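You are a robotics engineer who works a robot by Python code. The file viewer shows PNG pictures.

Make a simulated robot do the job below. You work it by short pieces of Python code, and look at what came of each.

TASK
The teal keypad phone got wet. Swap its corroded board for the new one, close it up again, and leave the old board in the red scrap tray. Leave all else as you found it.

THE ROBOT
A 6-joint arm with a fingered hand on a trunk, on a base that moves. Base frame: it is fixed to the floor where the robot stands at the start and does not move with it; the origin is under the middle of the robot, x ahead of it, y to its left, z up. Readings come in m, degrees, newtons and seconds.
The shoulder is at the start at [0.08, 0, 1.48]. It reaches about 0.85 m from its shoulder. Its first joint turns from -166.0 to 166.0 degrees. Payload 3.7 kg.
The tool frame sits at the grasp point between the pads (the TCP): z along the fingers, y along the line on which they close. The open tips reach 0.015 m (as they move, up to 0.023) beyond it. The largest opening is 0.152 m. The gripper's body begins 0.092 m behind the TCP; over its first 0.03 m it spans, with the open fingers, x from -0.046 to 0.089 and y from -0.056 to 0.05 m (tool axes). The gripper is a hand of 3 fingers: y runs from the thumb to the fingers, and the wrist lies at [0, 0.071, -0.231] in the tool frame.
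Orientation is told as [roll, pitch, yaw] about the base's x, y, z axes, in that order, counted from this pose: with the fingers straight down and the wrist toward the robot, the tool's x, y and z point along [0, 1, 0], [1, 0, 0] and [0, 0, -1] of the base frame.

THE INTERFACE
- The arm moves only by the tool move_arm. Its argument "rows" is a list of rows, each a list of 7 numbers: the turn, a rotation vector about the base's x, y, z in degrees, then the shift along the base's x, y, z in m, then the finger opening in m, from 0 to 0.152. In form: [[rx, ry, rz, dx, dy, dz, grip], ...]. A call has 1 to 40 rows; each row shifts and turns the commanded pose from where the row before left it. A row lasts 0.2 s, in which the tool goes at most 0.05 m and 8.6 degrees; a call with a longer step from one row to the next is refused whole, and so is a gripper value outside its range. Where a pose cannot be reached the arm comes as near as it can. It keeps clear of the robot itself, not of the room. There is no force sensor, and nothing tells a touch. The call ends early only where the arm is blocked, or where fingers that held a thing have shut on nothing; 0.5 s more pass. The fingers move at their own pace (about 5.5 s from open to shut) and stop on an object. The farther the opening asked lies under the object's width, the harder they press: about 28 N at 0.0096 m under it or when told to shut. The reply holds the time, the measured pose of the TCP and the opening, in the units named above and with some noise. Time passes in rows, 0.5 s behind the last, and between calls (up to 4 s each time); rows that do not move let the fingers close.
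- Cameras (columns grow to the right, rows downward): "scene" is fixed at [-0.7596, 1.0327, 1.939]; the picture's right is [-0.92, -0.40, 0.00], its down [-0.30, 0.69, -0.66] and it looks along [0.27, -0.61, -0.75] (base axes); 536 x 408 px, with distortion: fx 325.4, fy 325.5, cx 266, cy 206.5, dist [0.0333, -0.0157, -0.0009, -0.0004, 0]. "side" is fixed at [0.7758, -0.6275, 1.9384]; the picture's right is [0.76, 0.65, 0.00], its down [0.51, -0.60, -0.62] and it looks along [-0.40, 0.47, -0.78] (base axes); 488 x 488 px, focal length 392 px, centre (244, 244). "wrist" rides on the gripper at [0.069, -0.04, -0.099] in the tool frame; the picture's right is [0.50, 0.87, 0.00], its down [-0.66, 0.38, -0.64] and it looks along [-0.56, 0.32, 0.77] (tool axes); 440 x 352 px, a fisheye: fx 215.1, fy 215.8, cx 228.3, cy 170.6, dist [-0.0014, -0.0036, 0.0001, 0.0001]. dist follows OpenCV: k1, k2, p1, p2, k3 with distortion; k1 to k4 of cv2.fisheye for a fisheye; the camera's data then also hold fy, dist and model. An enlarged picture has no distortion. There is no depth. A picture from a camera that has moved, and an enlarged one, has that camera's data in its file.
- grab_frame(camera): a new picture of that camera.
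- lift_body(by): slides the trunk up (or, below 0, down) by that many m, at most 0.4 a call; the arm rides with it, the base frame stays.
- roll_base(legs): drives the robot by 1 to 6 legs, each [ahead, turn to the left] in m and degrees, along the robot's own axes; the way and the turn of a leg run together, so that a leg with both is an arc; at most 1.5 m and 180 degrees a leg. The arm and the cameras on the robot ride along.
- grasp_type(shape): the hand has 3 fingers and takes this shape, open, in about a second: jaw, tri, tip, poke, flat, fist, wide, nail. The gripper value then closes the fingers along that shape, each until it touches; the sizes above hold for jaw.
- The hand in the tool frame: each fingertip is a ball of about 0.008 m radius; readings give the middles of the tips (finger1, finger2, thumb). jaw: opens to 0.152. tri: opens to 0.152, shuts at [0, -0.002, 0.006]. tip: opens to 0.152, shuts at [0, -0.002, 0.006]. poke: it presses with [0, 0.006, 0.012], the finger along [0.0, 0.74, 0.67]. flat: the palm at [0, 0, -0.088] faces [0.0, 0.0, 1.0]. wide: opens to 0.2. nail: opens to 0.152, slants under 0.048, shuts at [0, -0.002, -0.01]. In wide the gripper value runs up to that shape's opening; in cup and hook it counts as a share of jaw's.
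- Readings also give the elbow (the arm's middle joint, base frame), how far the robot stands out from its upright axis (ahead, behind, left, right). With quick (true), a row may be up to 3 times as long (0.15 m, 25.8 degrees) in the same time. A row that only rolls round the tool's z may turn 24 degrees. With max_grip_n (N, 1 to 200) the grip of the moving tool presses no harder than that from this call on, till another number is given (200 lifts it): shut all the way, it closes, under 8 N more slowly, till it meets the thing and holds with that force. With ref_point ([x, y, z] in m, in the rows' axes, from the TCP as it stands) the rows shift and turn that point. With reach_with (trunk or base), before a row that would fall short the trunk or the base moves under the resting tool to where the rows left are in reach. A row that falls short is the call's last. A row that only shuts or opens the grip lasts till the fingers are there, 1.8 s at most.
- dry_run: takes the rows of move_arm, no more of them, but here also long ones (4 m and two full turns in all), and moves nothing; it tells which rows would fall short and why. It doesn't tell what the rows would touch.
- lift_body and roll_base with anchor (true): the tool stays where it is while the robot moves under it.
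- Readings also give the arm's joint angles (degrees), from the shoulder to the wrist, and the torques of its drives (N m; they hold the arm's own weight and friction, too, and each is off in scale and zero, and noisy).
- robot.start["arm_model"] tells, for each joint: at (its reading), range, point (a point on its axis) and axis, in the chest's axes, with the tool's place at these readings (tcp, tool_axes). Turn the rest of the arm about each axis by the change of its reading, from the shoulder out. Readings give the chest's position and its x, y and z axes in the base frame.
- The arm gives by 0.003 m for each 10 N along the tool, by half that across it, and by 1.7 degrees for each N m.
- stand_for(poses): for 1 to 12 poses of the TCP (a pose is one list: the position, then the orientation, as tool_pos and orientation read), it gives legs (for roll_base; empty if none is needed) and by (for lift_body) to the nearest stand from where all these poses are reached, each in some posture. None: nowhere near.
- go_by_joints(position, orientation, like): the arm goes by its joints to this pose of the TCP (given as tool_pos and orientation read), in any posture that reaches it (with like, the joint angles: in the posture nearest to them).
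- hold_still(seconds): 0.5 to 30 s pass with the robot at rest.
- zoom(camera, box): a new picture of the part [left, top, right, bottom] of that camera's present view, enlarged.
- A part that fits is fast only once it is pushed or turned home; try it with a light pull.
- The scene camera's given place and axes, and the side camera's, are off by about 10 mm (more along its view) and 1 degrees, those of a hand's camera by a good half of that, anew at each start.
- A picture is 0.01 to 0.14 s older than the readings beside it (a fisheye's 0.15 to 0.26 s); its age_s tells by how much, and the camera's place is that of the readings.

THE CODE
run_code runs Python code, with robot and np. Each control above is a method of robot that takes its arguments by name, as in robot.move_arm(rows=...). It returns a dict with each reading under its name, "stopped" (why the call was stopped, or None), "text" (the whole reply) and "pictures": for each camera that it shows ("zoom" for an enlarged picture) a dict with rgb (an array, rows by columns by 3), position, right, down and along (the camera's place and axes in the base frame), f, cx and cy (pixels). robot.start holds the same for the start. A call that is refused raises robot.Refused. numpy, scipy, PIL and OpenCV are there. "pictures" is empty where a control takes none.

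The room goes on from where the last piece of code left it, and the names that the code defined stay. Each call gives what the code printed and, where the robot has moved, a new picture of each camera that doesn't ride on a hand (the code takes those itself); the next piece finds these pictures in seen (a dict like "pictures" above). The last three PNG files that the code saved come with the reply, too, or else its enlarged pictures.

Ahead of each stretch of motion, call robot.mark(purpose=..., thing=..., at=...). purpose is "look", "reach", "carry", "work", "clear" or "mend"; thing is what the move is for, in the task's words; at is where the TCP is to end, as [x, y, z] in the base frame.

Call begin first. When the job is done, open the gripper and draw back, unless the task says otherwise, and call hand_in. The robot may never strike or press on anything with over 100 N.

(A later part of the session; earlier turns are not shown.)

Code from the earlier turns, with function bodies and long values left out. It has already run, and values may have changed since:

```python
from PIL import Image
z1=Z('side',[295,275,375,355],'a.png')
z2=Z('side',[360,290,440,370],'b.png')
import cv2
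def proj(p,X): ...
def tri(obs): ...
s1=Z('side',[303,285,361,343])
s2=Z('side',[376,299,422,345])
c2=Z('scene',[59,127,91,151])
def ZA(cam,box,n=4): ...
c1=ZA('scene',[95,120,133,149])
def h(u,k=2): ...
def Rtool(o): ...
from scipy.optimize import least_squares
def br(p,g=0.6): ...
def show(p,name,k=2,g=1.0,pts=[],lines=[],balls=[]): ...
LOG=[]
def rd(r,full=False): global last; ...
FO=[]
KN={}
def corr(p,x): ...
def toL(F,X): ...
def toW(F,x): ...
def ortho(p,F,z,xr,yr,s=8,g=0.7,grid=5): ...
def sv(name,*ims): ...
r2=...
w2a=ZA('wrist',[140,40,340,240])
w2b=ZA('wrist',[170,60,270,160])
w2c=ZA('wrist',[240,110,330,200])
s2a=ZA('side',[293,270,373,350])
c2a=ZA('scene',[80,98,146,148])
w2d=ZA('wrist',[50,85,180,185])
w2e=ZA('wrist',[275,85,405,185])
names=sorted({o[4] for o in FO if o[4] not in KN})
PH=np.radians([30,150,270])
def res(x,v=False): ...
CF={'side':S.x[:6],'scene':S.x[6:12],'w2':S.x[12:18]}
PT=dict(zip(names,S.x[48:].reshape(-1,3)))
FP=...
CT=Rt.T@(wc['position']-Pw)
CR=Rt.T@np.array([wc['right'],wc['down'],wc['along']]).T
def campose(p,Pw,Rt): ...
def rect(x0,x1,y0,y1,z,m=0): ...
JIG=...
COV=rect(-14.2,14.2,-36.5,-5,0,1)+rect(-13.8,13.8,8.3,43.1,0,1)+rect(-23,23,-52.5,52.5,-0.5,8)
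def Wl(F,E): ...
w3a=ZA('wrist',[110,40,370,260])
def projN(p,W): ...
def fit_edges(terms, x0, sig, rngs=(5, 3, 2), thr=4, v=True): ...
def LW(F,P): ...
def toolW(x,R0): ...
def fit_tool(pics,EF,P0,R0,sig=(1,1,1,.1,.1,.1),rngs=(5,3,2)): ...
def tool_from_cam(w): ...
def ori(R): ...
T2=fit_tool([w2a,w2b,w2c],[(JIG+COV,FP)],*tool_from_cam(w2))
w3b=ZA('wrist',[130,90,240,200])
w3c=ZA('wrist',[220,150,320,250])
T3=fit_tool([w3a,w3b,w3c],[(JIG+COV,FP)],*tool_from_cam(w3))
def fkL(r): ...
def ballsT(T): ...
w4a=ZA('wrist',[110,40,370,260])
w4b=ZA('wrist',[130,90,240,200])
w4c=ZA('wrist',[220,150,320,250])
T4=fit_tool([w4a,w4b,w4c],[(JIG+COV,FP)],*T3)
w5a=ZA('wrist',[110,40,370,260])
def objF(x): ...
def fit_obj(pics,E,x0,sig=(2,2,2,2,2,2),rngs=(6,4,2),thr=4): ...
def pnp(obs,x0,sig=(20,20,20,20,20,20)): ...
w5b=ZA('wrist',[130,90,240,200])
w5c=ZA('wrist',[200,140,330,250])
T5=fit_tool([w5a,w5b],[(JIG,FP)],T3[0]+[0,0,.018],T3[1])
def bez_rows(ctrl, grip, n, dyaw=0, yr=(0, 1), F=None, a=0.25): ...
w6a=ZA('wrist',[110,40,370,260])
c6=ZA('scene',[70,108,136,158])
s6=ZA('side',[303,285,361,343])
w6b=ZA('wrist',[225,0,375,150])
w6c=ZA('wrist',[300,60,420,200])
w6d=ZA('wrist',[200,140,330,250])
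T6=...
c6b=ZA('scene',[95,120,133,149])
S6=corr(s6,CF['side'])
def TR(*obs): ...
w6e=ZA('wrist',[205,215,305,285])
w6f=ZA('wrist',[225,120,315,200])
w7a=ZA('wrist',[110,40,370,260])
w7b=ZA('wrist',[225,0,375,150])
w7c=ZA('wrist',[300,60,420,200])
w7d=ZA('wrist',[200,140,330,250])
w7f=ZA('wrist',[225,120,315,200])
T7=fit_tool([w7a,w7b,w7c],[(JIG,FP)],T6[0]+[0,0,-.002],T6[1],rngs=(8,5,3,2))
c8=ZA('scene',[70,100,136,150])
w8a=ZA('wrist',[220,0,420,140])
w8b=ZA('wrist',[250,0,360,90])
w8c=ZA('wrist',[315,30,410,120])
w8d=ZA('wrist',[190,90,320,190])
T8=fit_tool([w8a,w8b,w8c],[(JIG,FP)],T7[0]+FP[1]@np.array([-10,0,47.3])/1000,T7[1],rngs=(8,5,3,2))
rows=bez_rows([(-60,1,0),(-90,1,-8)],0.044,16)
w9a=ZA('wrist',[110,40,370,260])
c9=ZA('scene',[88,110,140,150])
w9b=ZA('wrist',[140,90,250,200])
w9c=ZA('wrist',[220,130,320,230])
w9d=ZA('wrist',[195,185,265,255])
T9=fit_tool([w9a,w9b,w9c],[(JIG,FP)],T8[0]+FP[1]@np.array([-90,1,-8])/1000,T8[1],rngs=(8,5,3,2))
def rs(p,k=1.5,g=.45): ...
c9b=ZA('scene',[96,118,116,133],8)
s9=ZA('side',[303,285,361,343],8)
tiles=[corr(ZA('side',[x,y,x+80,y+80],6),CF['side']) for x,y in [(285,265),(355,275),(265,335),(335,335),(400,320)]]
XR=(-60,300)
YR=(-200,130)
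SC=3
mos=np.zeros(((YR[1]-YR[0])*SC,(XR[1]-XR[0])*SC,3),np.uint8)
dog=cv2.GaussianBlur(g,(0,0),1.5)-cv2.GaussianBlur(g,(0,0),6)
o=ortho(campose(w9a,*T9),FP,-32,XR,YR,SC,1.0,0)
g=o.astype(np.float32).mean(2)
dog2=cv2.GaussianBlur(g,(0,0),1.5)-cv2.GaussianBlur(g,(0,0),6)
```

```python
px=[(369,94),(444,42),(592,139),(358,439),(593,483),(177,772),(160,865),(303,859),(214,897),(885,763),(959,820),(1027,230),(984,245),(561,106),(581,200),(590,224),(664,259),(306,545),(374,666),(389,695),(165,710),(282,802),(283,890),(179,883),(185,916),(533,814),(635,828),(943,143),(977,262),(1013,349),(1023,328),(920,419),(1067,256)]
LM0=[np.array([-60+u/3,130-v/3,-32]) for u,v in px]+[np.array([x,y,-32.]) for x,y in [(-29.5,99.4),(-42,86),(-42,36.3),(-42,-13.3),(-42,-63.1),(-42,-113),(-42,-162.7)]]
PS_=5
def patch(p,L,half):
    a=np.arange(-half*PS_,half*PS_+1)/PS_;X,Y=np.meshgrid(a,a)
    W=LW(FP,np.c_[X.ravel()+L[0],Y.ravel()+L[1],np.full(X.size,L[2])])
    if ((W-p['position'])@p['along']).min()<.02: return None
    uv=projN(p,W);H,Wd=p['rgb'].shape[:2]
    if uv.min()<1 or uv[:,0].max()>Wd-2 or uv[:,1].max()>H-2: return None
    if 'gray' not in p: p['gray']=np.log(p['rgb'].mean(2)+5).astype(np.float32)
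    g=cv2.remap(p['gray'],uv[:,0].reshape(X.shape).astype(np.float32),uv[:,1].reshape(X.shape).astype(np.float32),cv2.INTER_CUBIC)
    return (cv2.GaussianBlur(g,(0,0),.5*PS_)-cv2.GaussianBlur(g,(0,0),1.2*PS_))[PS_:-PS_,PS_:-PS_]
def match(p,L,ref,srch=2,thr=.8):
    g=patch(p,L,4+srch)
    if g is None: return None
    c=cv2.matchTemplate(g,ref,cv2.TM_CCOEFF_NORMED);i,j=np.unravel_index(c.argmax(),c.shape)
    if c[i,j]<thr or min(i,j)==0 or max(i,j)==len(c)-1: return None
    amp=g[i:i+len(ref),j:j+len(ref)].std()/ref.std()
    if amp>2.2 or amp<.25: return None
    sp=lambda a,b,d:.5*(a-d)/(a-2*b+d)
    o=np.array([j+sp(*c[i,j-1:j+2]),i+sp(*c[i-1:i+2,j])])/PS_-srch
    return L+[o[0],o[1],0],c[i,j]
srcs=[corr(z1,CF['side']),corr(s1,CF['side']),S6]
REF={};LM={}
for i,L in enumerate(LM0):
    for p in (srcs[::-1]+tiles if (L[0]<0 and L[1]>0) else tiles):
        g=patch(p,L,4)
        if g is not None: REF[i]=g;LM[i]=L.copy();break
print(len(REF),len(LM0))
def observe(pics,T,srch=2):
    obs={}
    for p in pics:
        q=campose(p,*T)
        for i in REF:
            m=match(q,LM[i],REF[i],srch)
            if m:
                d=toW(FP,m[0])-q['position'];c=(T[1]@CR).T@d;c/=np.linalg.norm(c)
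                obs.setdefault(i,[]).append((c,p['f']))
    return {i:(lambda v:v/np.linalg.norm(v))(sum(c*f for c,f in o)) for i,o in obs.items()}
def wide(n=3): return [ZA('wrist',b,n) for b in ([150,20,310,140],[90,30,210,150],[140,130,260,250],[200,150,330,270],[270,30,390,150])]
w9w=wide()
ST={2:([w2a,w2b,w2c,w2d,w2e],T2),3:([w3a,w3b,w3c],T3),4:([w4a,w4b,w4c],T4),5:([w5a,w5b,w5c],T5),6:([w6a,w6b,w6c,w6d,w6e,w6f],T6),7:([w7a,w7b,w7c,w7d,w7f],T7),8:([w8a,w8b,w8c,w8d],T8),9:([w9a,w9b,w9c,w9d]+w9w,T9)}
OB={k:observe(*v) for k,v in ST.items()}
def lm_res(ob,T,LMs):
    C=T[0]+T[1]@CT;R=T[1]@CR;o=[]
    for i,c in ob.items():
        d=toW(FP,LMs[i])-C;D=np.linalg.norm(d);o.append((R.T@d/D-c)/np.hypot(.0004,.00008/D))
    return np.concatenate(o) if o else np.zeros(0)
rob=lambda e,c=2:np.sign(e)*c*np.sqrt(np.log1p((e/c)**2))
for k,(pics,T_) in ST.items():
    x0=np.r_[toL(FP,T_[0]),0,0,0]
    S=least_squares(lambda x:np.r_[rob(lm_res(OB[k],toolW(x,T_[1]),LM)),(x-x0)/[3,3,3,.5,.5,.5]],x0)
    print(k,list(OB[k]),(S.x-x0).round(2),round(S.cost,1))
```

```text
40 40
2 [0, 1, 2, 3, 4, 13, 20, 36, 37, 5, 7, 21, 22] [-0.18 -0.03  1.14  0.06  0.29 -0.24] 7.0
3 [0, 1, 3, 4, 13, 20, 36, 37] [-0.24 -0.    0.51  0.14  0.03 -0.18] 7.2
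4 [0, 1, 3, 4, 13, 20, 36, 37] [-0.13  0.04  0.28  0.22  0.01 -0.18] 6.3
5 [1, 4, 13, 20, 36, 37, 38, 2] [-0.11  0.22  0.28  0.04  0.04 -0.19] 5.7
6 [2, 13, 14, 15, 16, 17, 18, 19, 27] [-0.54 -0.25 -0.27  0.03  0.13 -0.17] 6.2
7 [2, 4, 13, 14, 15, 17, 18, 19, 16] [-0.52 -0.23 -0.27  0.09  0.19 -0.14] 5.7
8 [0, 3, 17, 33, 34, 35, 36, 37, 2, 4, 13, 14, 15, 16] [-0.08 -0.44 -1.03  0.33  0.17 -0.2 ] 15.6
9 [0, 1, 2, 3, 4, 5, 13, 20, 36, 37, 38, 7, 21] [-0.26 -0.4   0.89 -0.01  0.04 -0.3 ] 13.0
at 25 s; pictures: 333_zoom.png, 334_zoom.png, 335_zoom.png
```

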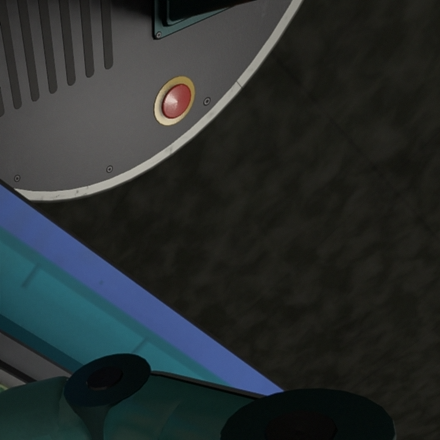

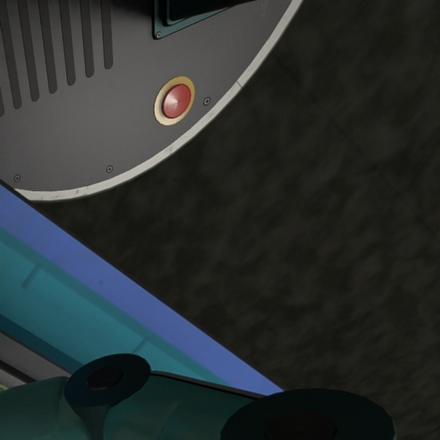

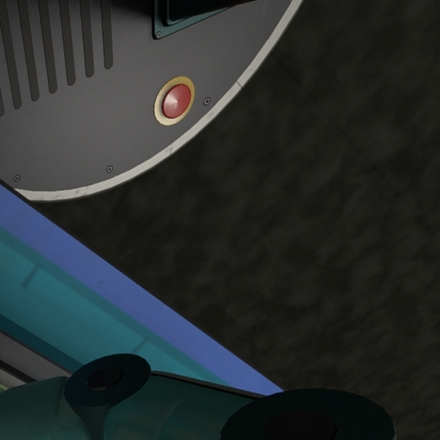

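```python
scp=[c1,c2,c6,c8,c9,ZA('scene',[70,95,150,155],6),ZA('scene',[40,105,120,165],6)]
SO=[]
for cam,ps in (('scene',scp),('side',[z1,s1,s2,s6,z2,s9]+[ZA('side',[x,y,x+80,y+80],4) for x,y in [(285,265),(355,275),(265,335),(335,335)]])):
    for p in ps:
        q=corr(p,CF[cam])
        for i in REF:
            m=match(q,LM[i],REF[i],2,.75 if cam=='scene' else .85)
            if m: SO.append((cam,p,proj(q,toW(FP,m[0])),i,p['f']*(.00015 if cam=='scene' else .0001)))
print(len(SO),sum(o[0]=='scene' for o in SO))
RD={2:LOG[1][0],3:LOG[2][0],4:LOG[3][0],5:LOG[4][0],6:LOG[5][0],7:LOG[6][0],8:LOG[8][0],9:LOG[9][0]}
ks=list(ST);li=list(LM)
def unpack(x):
    C={'side':x[:6]/1000,'scene':x[6:12]/1000};off=x[12:18];n=18
    TT={k:toolW(x[n+6*j:n+6*j+6],Rtool(RD[k]['orientation'])) for j,k in enumerate(ks)};XS=x[n:n+6*len(ks)].reshape(-1,6);n+=6*len(ks)
    L={i:np.r_[x[n+2*j:n+2*j+2],x[-1]] for j,i in enumerate(li)};n+=2*len(li)
    P={m:x[n+3*j:n+3*j+3] for j,m in enumerate(names)}
    return C,off,TT,XS,L,P
RP=np.array([(toL(FP,RD[k]['tool_pos'])+fkL(RD[k])[0])/2 for k in ks])
def res(x):
    C,off,TT,XS,L,P=unpack(x)
    o=[x[:12]/np.tile([7,7,12,12,12,12],2),off/[2,2,2,.3,.3,.3],((XS[:,:3]-RP-off[:3])/.9).ravel(),((XS[:,3:]-off[3:])/.1).ravel()]
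    cc={}
    def cp(cam,p):
        if id(p) not in cc: cc[id(p)]=campose(p,*TT[2]) if cam=='w2' else corr(p,C[cam])
        return cc[id(p)]
    for cam,p,u,v,n,s in FO:
        if n in KN: o.append((proj(cp(cam,p),KN[n])-[u,v])/(2*s))
        else: o.append(rob((proj(cp(cam,p),toW(FP,P[n]))-[u,v])/s))
    for cam,p,uv,i,s in SO: o.append(rob((proj(cp(cam,p),toW(FP,L[i]))-uv)/s))
    for k in ks: o.append(rob(lm_res(OB[k],TT[k],L)))
    o.append(np.concatenate([(L[i]-LM0[i])[:2]/3 for i in li]))
    z=np.array([P[n][2] for n in ['k#','k*','kG','kR','w1','w2','w3','w4','sp']]);o.append(z/.2)
    z=np.array([P[n][2] for n in ['y1','y2','y3','y4']]);o.append((z-z.mean())/.1)
    o.append((P['y1']+P['y2']+P['y3']+P['y4']+P['scr']+P['scr2'])[:2]/.1);o.append([(P['y1']+P['y2']-P['y3']-P['y4']+P['scr']-P['scr2'])[0]/.1])
    return np.concatenate(o)
x0=np.r_[CF['side']*1000,CF['scene']*1000,np.zeros(6),np.concatenate([np.r_[toL(FP,ST[k][1][0]),0,0,0] for k in ks]),np.concatenate([LM[i][:2] for i in li]),np.concatenate([toL(FP,PT[n]) for n in names]),-32]
S=least_squares(res,x0,max_nfev=12)
C,off,TT,XS,L,P=unpack(S.x);print(S.cost,C,off,'table',S.x[-1])
for j,k in enumerate(ks): print(k,XS[j].round(2),(XS[j,:3]-RP[j]).round(2),(XS[j,:3]-toL(FP,ST[k][1][0])).round(2))
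for n in names: print(n,P[n].round(2))
print([L[i].round(1).tolist() for i in range(34,40)])
Image.new('RGB',(8,8)).save('a.png')
```

```text
246 150
110.47462679375616 {'side': array([-0.0087, -0.0005,  0.007 , -0.0066, -0.0011, -0.006 ]), 'scene': array([ 0.0038, -0.0017,  0.0052, -0.0106,  0.0044,  0.0069])} [-1.6349 -0.6304 -0.3881  0.191  -0.0781 -0.1738] table -32.05161154655754
2 [  1.8  -27.16  40.66   0.17  -0.05  -0.09] [-1.58 -0.64 -0.48] [-0.04 -0.26  0.58]
3 [  0.49 -24.19   4.05   0.18  -0.09  -0.19] [-2.   -0.01  0.61] [ 0.11 -0.09  0.12]
4 [  0.54 -24.8    2.79   0.23  -0.16  -0.12] [-1.47 -0.25  0.16] [ 0.24 -0.03 -0.03]
5 [  0.6  -23.95  21.23   0.15  -0.1   -0.24] [-1.76 -0.77 -0.91] [0.13 0.02 0.02]
6 [100.25 -33.96 -16.24   0.19   0.02  -0.24] [-2.11 -1.11 -0.57] [-0.15  0.07 -0.5 ]
7 [100.1  -33.98 -17.8    0.21  -0.08  -0.21] [-2.1  -0.68 -0.82] [-0.16  0.1  -0.45]
8 [ 89.76 -33.57  29.19   0.26  -0.08  -0.14] [-2.81 -1.23 -0.93] [-0.03 -0.22 -0.71]
9 [  2.21 -33.23  21.73   0.16  -0.08  -0.18] [ 0.41 -0.47 -0.25] [-0.   -0.58  0.47]
d# [189.36 101.81 -19.68]
d* [209.65 101.79 -19.67]
dG [209.72  71.23 -19.64]
dR [189.29  71.3  -19.65]
k# [-13.49  42.84  -0.08]
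k* [13.87 42.9   0.07]
kG [14.17  8.12  0.05]
kR [-13.43   8.23   0.03]
padc [181.22  21.35 -18.16]
scr [  0.23  81.87 -25.41]
scr2 [  0.05 -81.64 -25.84]
sp [  0.15 -45.18   0.01]
tabA [-11.81 -91.08 -29.24]
tabB [ 11.23 -91.05 -28.18]
w1 [-13.82  -5.09   0.02]
w2 [14.33 -4.87 -0.02]
w3 [ 14.51 -36.28  -0.1 ]
w4 [-13.9  -36.57   0.01]
y1 [-29.7   58.35  -9.21]
y2 [29.47 59.   -9.2 ]
y3 [ 29.33 -58.7   -9.2 ]
y4 [-29.39 -58.9   -9.26]
[[-41.5, 85.5, -32.1], [-41.6, 35.9, -32.1], [-41.6, -13.6, -32.1], [-41.6, -63.2, -32.1], [-41.7, -113.1, -32.1], [-41.8, -162.6, -32.1]]
at 25 s; pictures: a.png
```

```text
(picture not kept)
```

```python
CF.update(C);LM=L;OFFP=off[:3].copy();OFFR=off[3:].copy();ZT=-32.05
for k in ks: ST[k]=(ST[k][0],TT[k])
T9=TT[9]
def WP(k): return [campose(p,*ST[k][1]) for p in ST[k][0]]
def SD(p): return corr(p,CF['side'])
def SN(p): return corr(p,CF['scene'])
def fit_rect(pics,r0,m=1.0,F=None,sig=(1,1,1,1,1),rngs=(3,2,1.5),sides=(0,1,2,3)):
    F=F or FP
    def pts(x):
        P=[];D=[]
        for j,(a,b) in enumerate(rect(*x,m)):
            if j in sides:
                t=np.linspace(0,1,24)[:,None];P.append(a+(b-a)*t);D.append(np.tile((b-a)/np.linalg.norm(b-a),(24,1)))
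        return np.vstack(P),np.vstack(D)
    def mk(p):
        def fn(x):
            P,D=pts(x);return projN(p,LW(F,P)),projN(p,LW(F,P+.3*D))
        return fn
    return fit_edges([(p,mk(p)) for p in pics],r0,np.array(sig,float),rngs,v=False).round(2)
V=WP(6)[:3]+WP(8)[:3]+WP(9)[:3]+[SD(s6),SN(c6b),SN(c9)]
for n,r0 in dict(screen=(-14.8,14.8,-37.8,-5,-1.1),disp=(-16,16,-38.8,-0.8,-1.1),orange=(-7.3,7.3,-3.3,-0.8,-1.1),green=(5.4,13.2,8.8,14.7,.6),red=(-13.1,-5.3,8.8,14.7,.6),mat=(-18,18,3.3,47.5,-2.8),board=(-18.8,18.8,-48.7,48.7,-4.5),shell=(-23,23,-52.5,52.5,-7.5)).items():
    print(n,fit_rect(V,r0,m=1.0 if n not in('mat','board','shell') else 4))
V2=[SD(s2),SN(c2),SD(z2),WP(6)[4],WP(6)[0],WP(9)[0]]
for n,r0 in dict(shield=(185.8,213,22,55.5,-19.7),orange=(191.8,207,57.7,61.8,-19.7),board=(180.6,218.2,12.5,109.8,-19.7)).items(): print('new',n,fit_rect(V2,r0,m=1))
sv('a.png',ortho(WP(8)[1],FP,-1.1,(-26,26),(-56,10),14,grid=2),ortho(WP(9)[1],FP,-1.1,(-26,26),(-56,10),14,grid=2))
sv('b.png',ortho(WP(8)[2],FP,-2.8,(-26,26),(-6,56),14,grid=2),ortho(SD(s6),FP,-2.8,(-26,26),(-6,56),14,grid=2))
```

```text
screen [-14.56  14.99 -37.48  -4.54  -1.46]
disp [-15.68  16.18 -38.18  -0.28  -1.48]
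orange [-6.93  7.5  -2.88 -0.28 -1.49]
green [ 5.61 13.27  8.77 14.44  0.82]
red [-12.86  -4.93   8.82  14.49   0.69]
mat [-17.79  18.28   3.57  47.55  -3.12]
board [-18.61  19.22 -48.64  49.08  -4.93]
shell [-22.45  22.66 -52.07  51.74  -7.58]
new shield [185.48 212.87  22.18  55.62 -19.49]
new orange [191.6  206.91  57.77  61.91 -19.38]
new board [180.17 218.3   13.03 110.02 -19.82]
at 25 s; pictures: a.png, b.png
```

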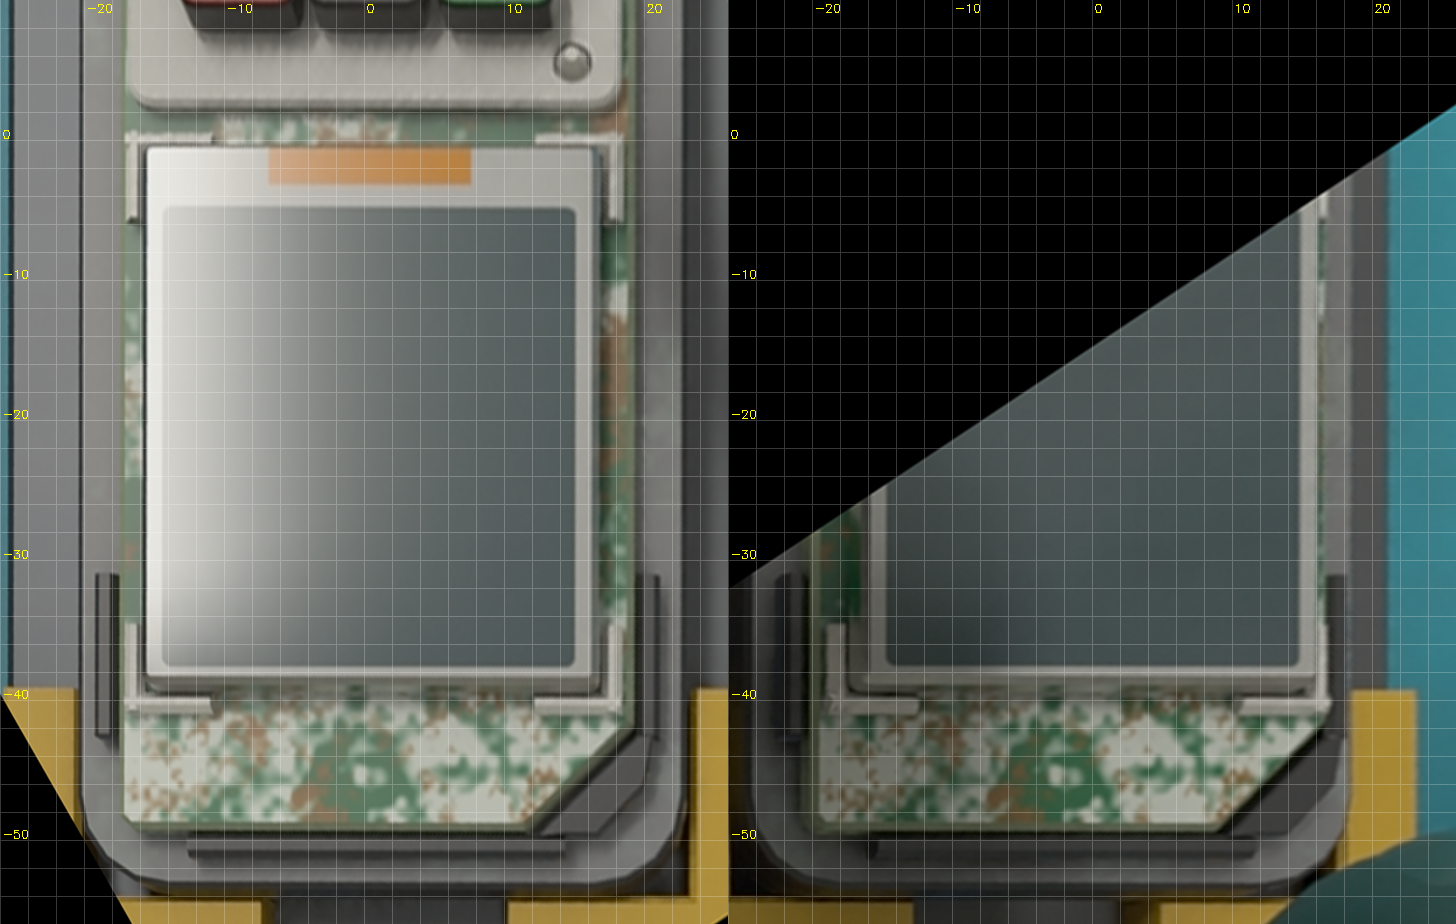

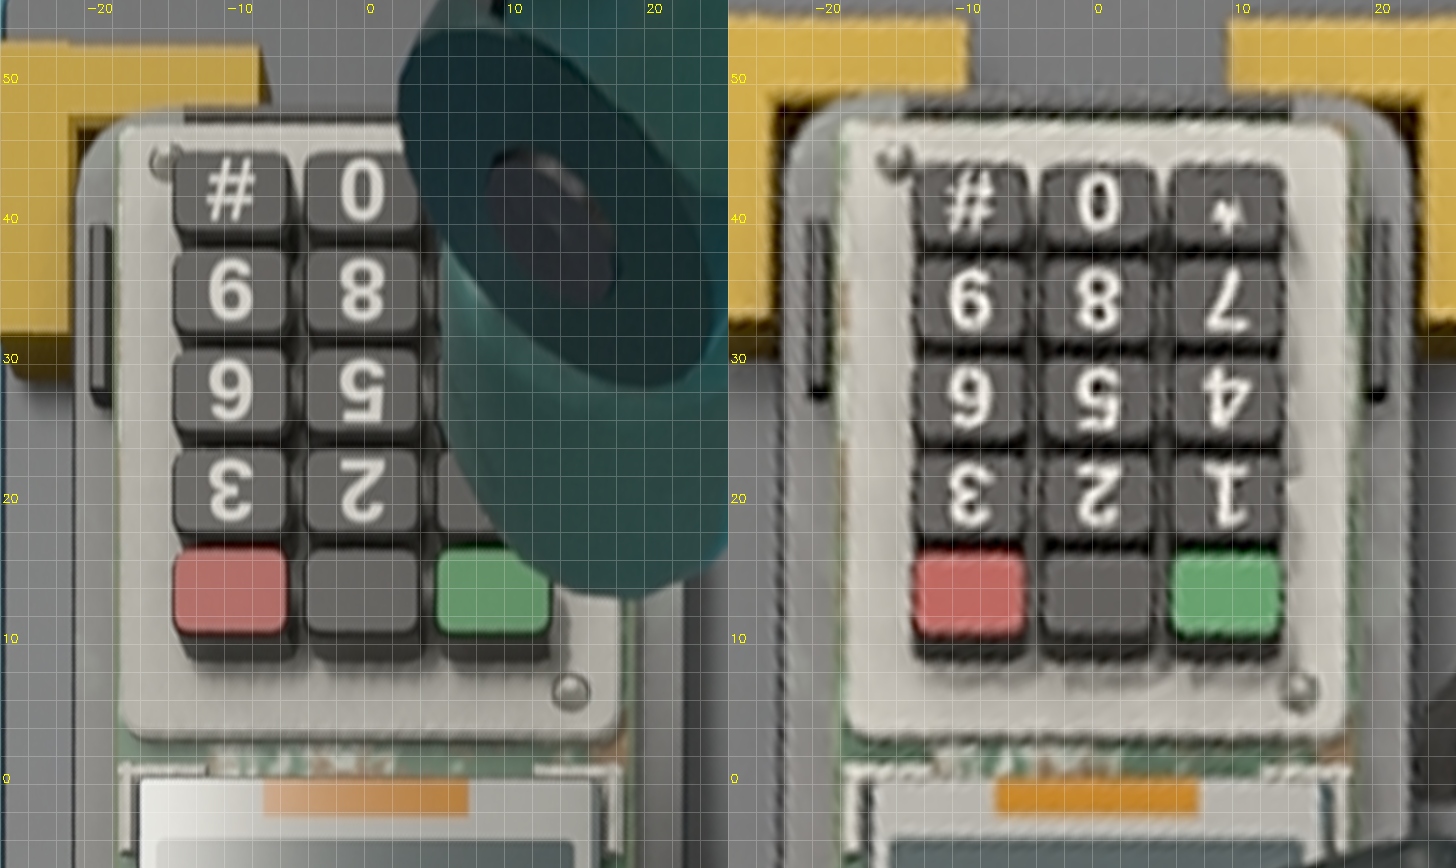

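```python
def fingerF(T,f,r=None):
    r=r or last;a=PH[f];e=T[1]@np.array([-np.cos(a),-np.sin(a),0]);u=-T[1][:,2]
    return (T[0]+T[1]@np.array(r['fingertips'][f]),np.array([e,u,np.cross(e,u)]).T)
sv('a.png',ortho(SN(c9b),fingerF(T9,1),0,(-36,16),(-16,20),14,grid=2),ortho(SD(s9),fingerF(T9,1),0,(-36,16),(-16,20),14,grid=2))
w9e=ZA('wrist',[125,120,215,200]);w9f=ZA('wrist',[235,120,325,200])
def toF(F,X): return toL(F,X).round(1)
X,e=tri([(campose(w9a,*T9),h(771,2.5),h(518,2.5)),(SD(s9),h(243),h(271))]);print('f1 distal pin',toF(fingerF(T9,0),X),e)
def topF(T,f):
    F=fingerF(T,f);return (F[0],np.array([F[1][:,0],-F[1][:,2],F[1][:,1]]).T)
sv('b.png',*[ortho(campose(p,*T9),topF(T9,f),-8,(-16,16),(-16,16),16,grid=2,g=.5) for p,f in ((w9f,0),(w9d,1),(w9e,2))])
sv('c.png',*[ortho(p,topF(T9,f),-8,(-16,16),(-16,16),16,grid=2,g=.5) for p,f in ((SD(s9),0),(SD(s9),1),(SN(c9b),1))])
```

```text
f1 distal pin [-21.3  13.3  12.2] [0.00023978797405276392, 0.00023978797405269702]
at 25 s; pictures: a.png, b.png, c.png
```

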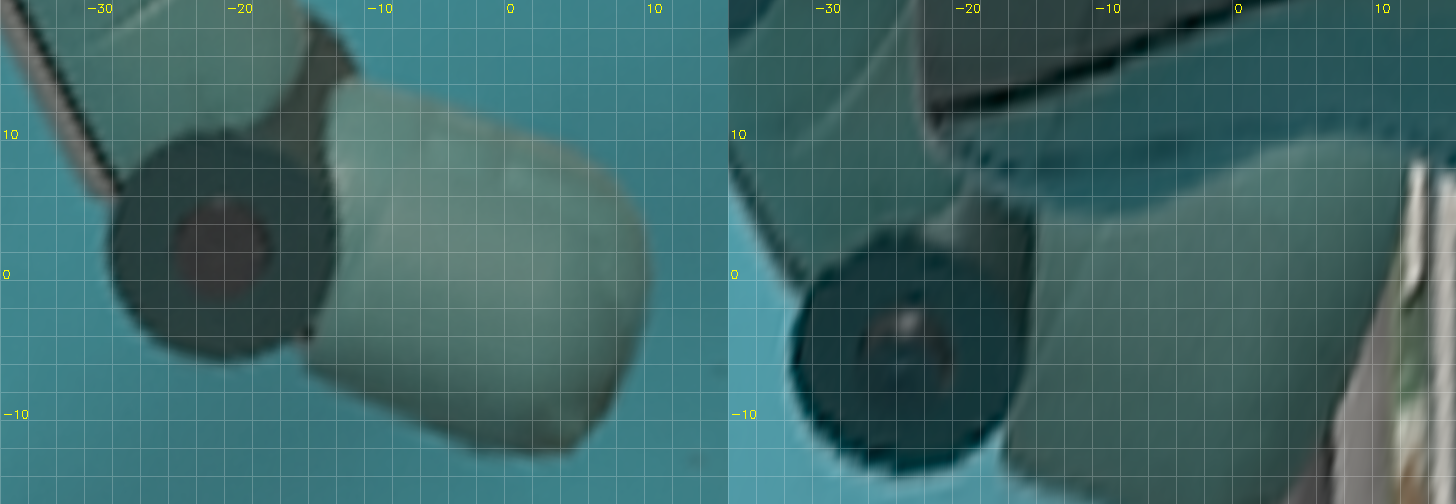

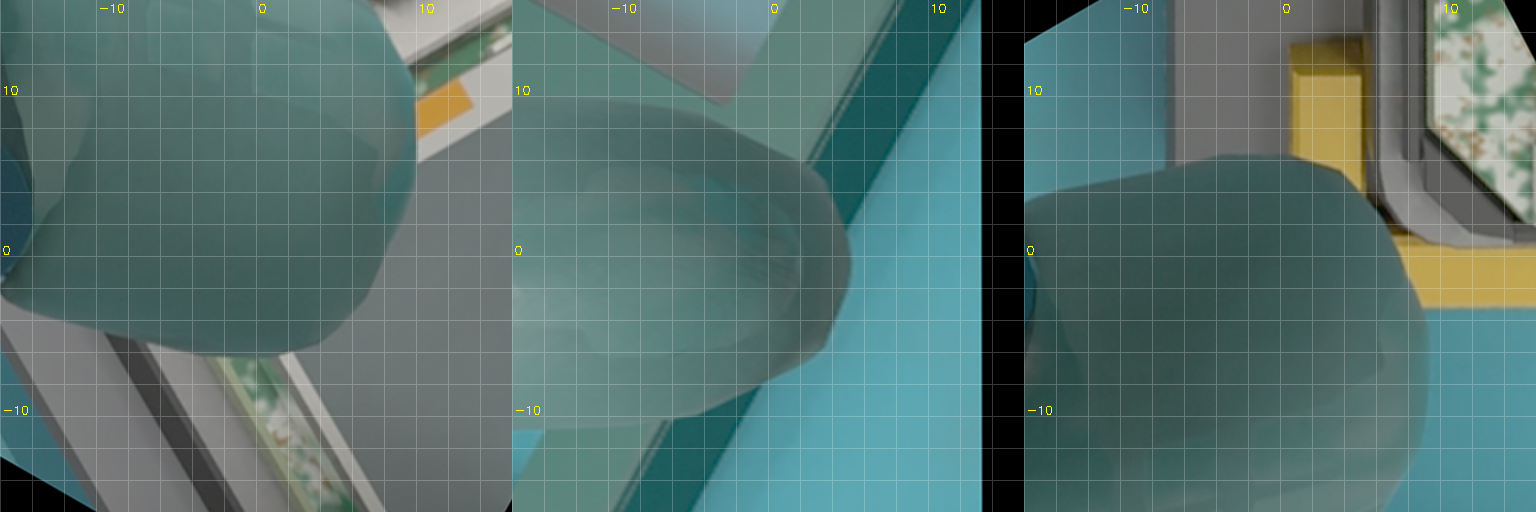

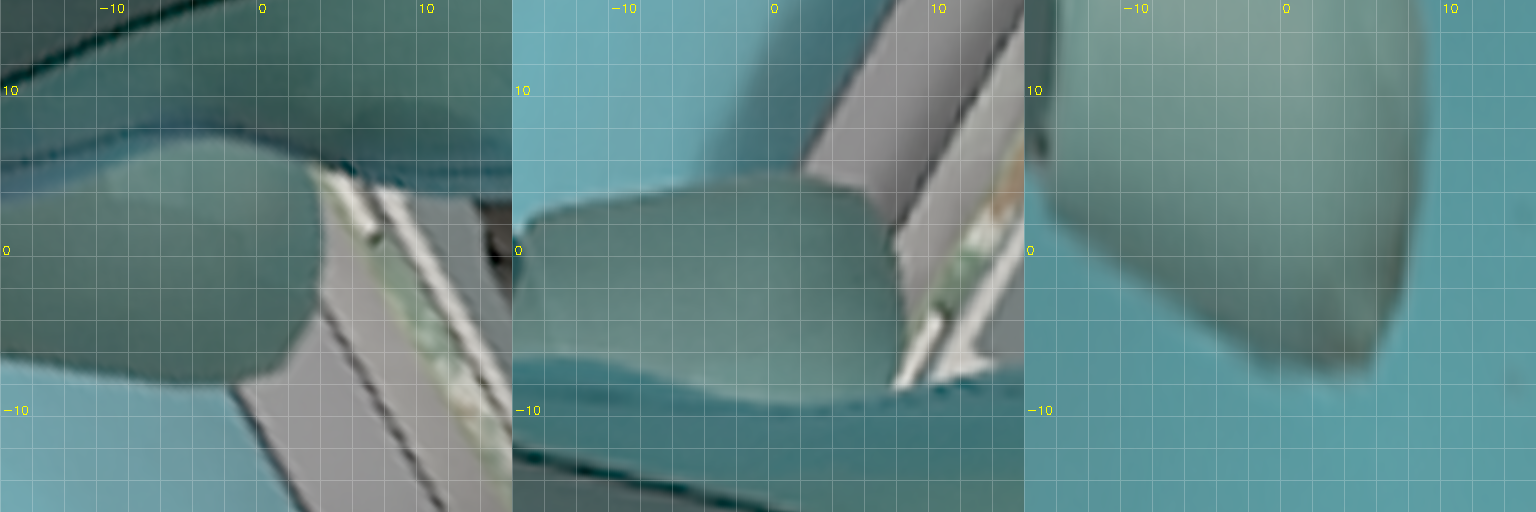

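```python
T2=ST[2][1]
X,e=tri([(campose(w2e,*T2),h(243),h(413)),(SD(s2a),h(299),h(313))]);print('st2 f1 distal pin',toF(fingerF(T2,0,r2),X),e)
print([(k,[p['age_s'] for p in ST[k][0]]) for k in ST],s9['age_s'],c9['age_s'])
def fit_lm(pics,T0,v=True,sig=(3,3,3,.15,.15,.15)):
    x0=np.r_[toL(FP,T0[0]),0,0,0];T_=T0
    for srch in (4,2):
        ob=observe(pics,T_,srch)
        S=least_squares(lambda x:np.r_[rob(lm_res(ob,toolW(x,T0[1]),LM)/(3 if srch==4 else 1)),(x-x0)/sig],x0 if srch==4 else S.x);T_=toolW(S.x,T0[1])
    if v: print('  lm',len(ob),'tool',S.x.round(2),'d',(S.x-x0)[:3].round(2),'ori',ori(T_[1]).round(2),'cost',round(S.cost,1),'sd',np.sqrt(np.diag(np.linalg.inv(S.jac.T@S.jac))).round(2))
    return T_
fit_lm([w9a],T9);fit_lm(w9w,T9);fit_lm([ZA('wrist',[110,40,370,260])],T9)
s9b=ZA('side',[293,270,373,350])
def both(pa,Ta,pb,Tb,z,xr,yr):
    return [ortho(p,(T_[0],T_[1]@np.diag([-1,1,-1])),z,xr,yr,6) for p,T_ in ((pa,Ta),(pb,Tb))]
sv('a.png',*both(SD(s2a),T2,SD(s9b),T9,100,(-90,40),(-80,40)))
sv('b.png',*both(SN(c2a),T2,SN(ZA('scene',[80,98,146,148])),T9,100,(-90,60),(-80,70)))
```

```text
st2 f1 distal pin [-13.9  20.   10.4] [0.00022656922254657883, 0.0002265692225465911]
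[(2, [0.246, 0.246, 0.246, 0.246, 0.246]), (3, [0.254, 0.254, 0.254]), (4, [0.233, 0.233, 0.233]), (5, [0.241, 0.241, 0.241]), (6, [0.255, 0.255, 0.255, 0.255, 0.255, 0.255]), (7, [0.251, 0.251, 0.251, 0.251, 0.251]), (8, [0.233, 0.233, 0.233, 0.233]), (9, [0.224, 0.224, 0.224, 0.224, 0.224, 0.224, 0.224, 0.224, 0.224])] 0.074 0.097
  lm 11 tool [  2.24 -33.2   21.86   0.03   0.03   0.03] d [0.03 0.04 0.13] ori [ -0.35  -0.4  106.05] cost 1.4 sd [0.07 0.08 0.12 0.05 0.07 0.02]
  lm 12 tool [  2.2  -33.28  21.72   0.01   0.     0.  ] d [-0.01 -0.04 -0.01] ori [ -0.38  -0.37 106.03] cost 0.4 sd [0.07 0.08 0.11 0.04 0.07 0.02]
  lm 10 tool [  2.19 -33.21  21.83   0.03  -0.01   0.03] d [-0.02  0.02  0.1 ] ori [ -0.39  -0.4  106.06] cost 0.7 sd [0.08 0.08 0.12 0.05 0.07 0.02]
at 25 s; pictures: a.png, b.png
```

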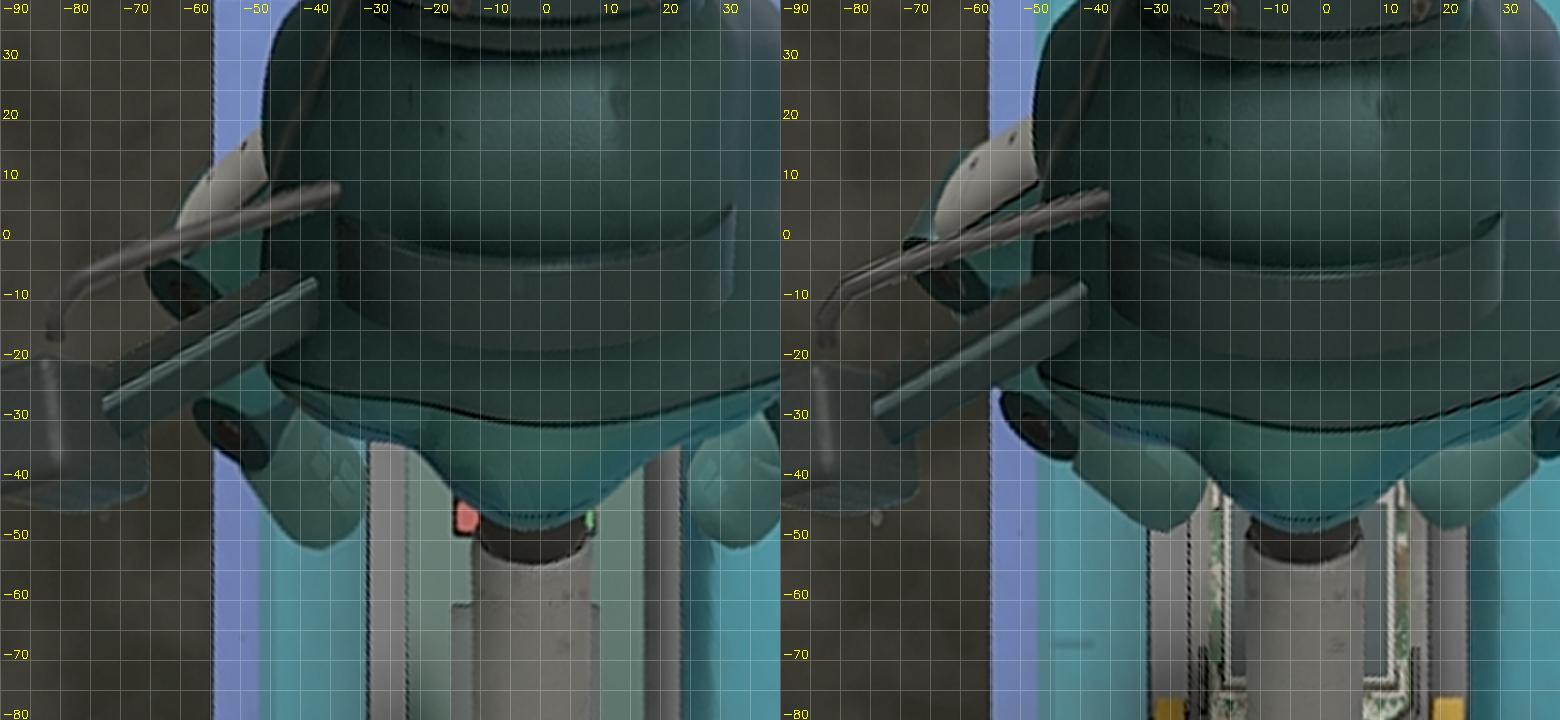

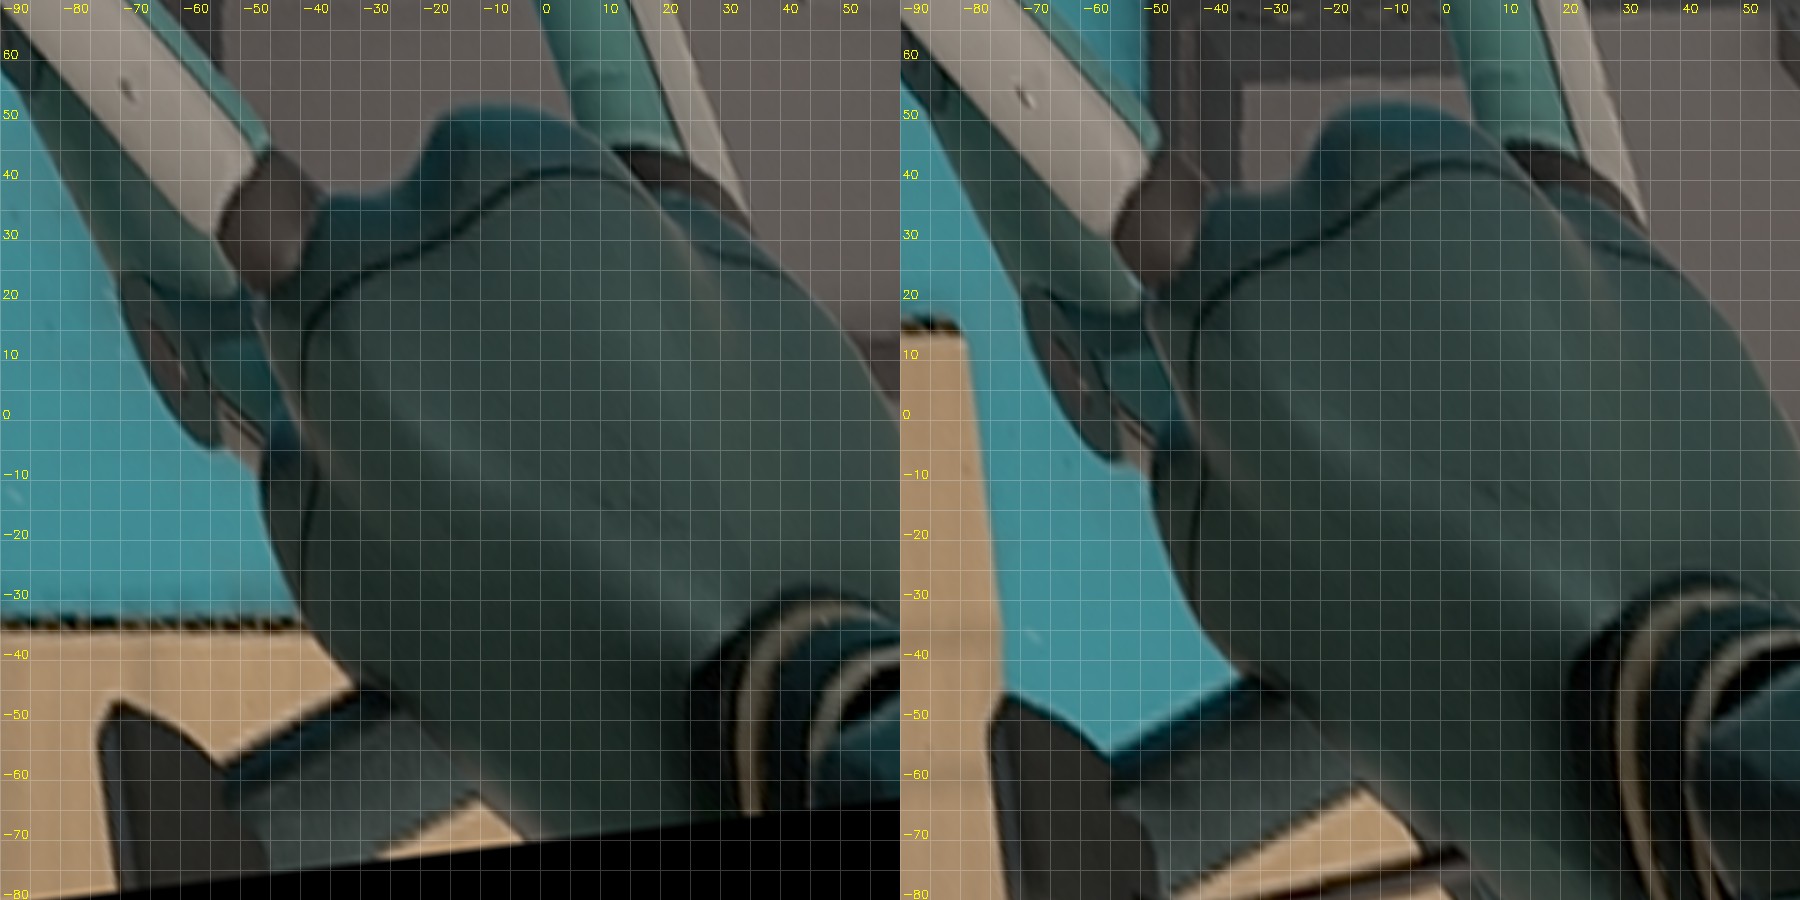

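```python
r9=last
rd(robot.hold_still(seconds=0.5));print(fkL(last))
w10w=wide();T10=fit_lm(w10w,T9)
s10=ZA('side',[293,270,373,350])
sv('a.png',*both(SD(s2a),T2,SD(s10),T10,100,(-90,40),(-80,40)))
```

```text
t 25.9 pos [0.6028, -0.0385, 0.8754] [-0.3, -0.2, 106.2] grip 0.0423 tips [[0.0262, 0.0152, -0.0096], [-0.026, 0.0151, -0.0094], [0.0, -0.0296, -0.0096]] 
 q [-57.5, -11.1, 0.0, 101.7, -38.6, -101.2, -76.7] tq [0.69, 2.92, 0.32, 3.56, -0.47, -0.08, -0.08] chest [0.317, -0.0666, 1.4786]
(array([  2.55, -31.86,  22.12]), array([ -0.34,  -0.23, 106.33]))
  lm 13 tool [  0.12 -33.28  21.1    0.02   0.04   0.05] d [-2.09 -0.04 -0.62] ori [ -0.34  -0.38 106.07] cost 0.9 sd [0.07 0.07 0.11 0.04 0.06 0.02]
at 26 s; pictures: scene, side, a.png
```

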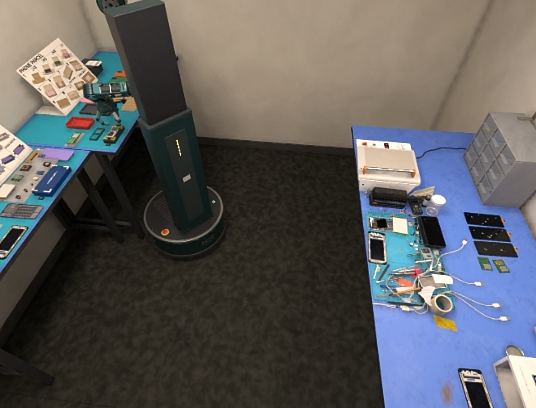

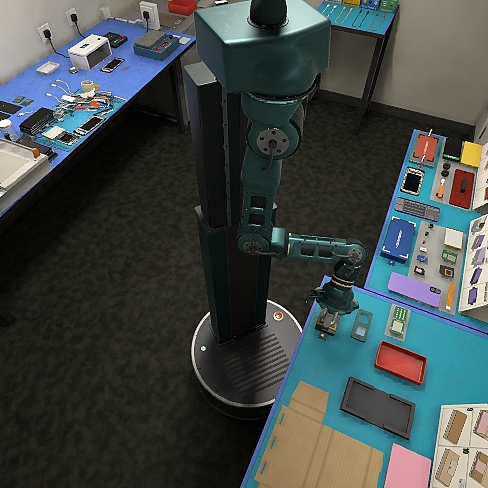

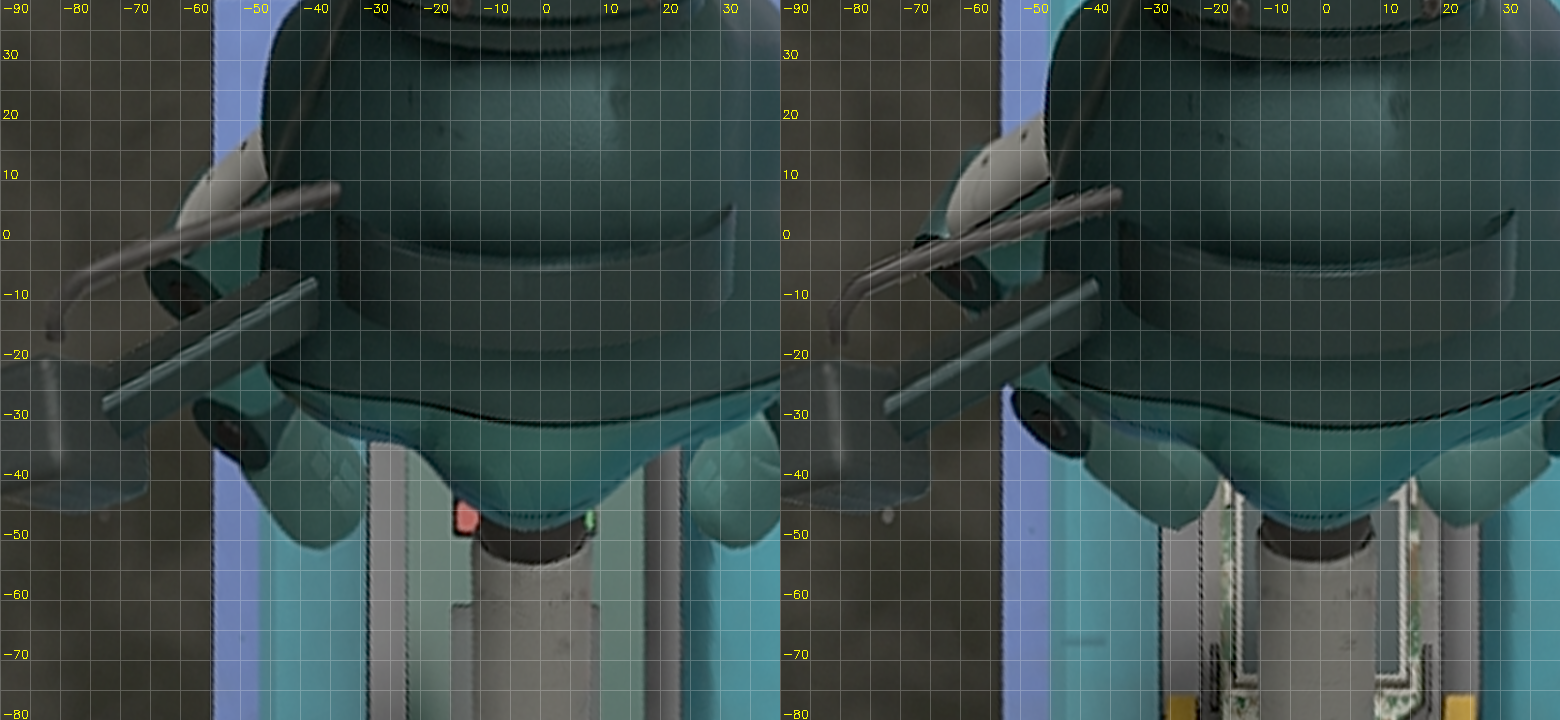

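```python
c10=ZA('scene',[96,116,118,133],8);s10=ZA('side',[303,285,361,343],8)
w10d=ZA('wrist',[80,95,210,200]);w10e=ZA('wrist',[245,95,375,200])
show(c10,'a.png',g=.5);show(s10,'b.png',g=.5);sv('c.png',rs(w10d,2),rs(w10e,2))
```

```text
at 26 s; pictures: a.png, b.png, c.png
```

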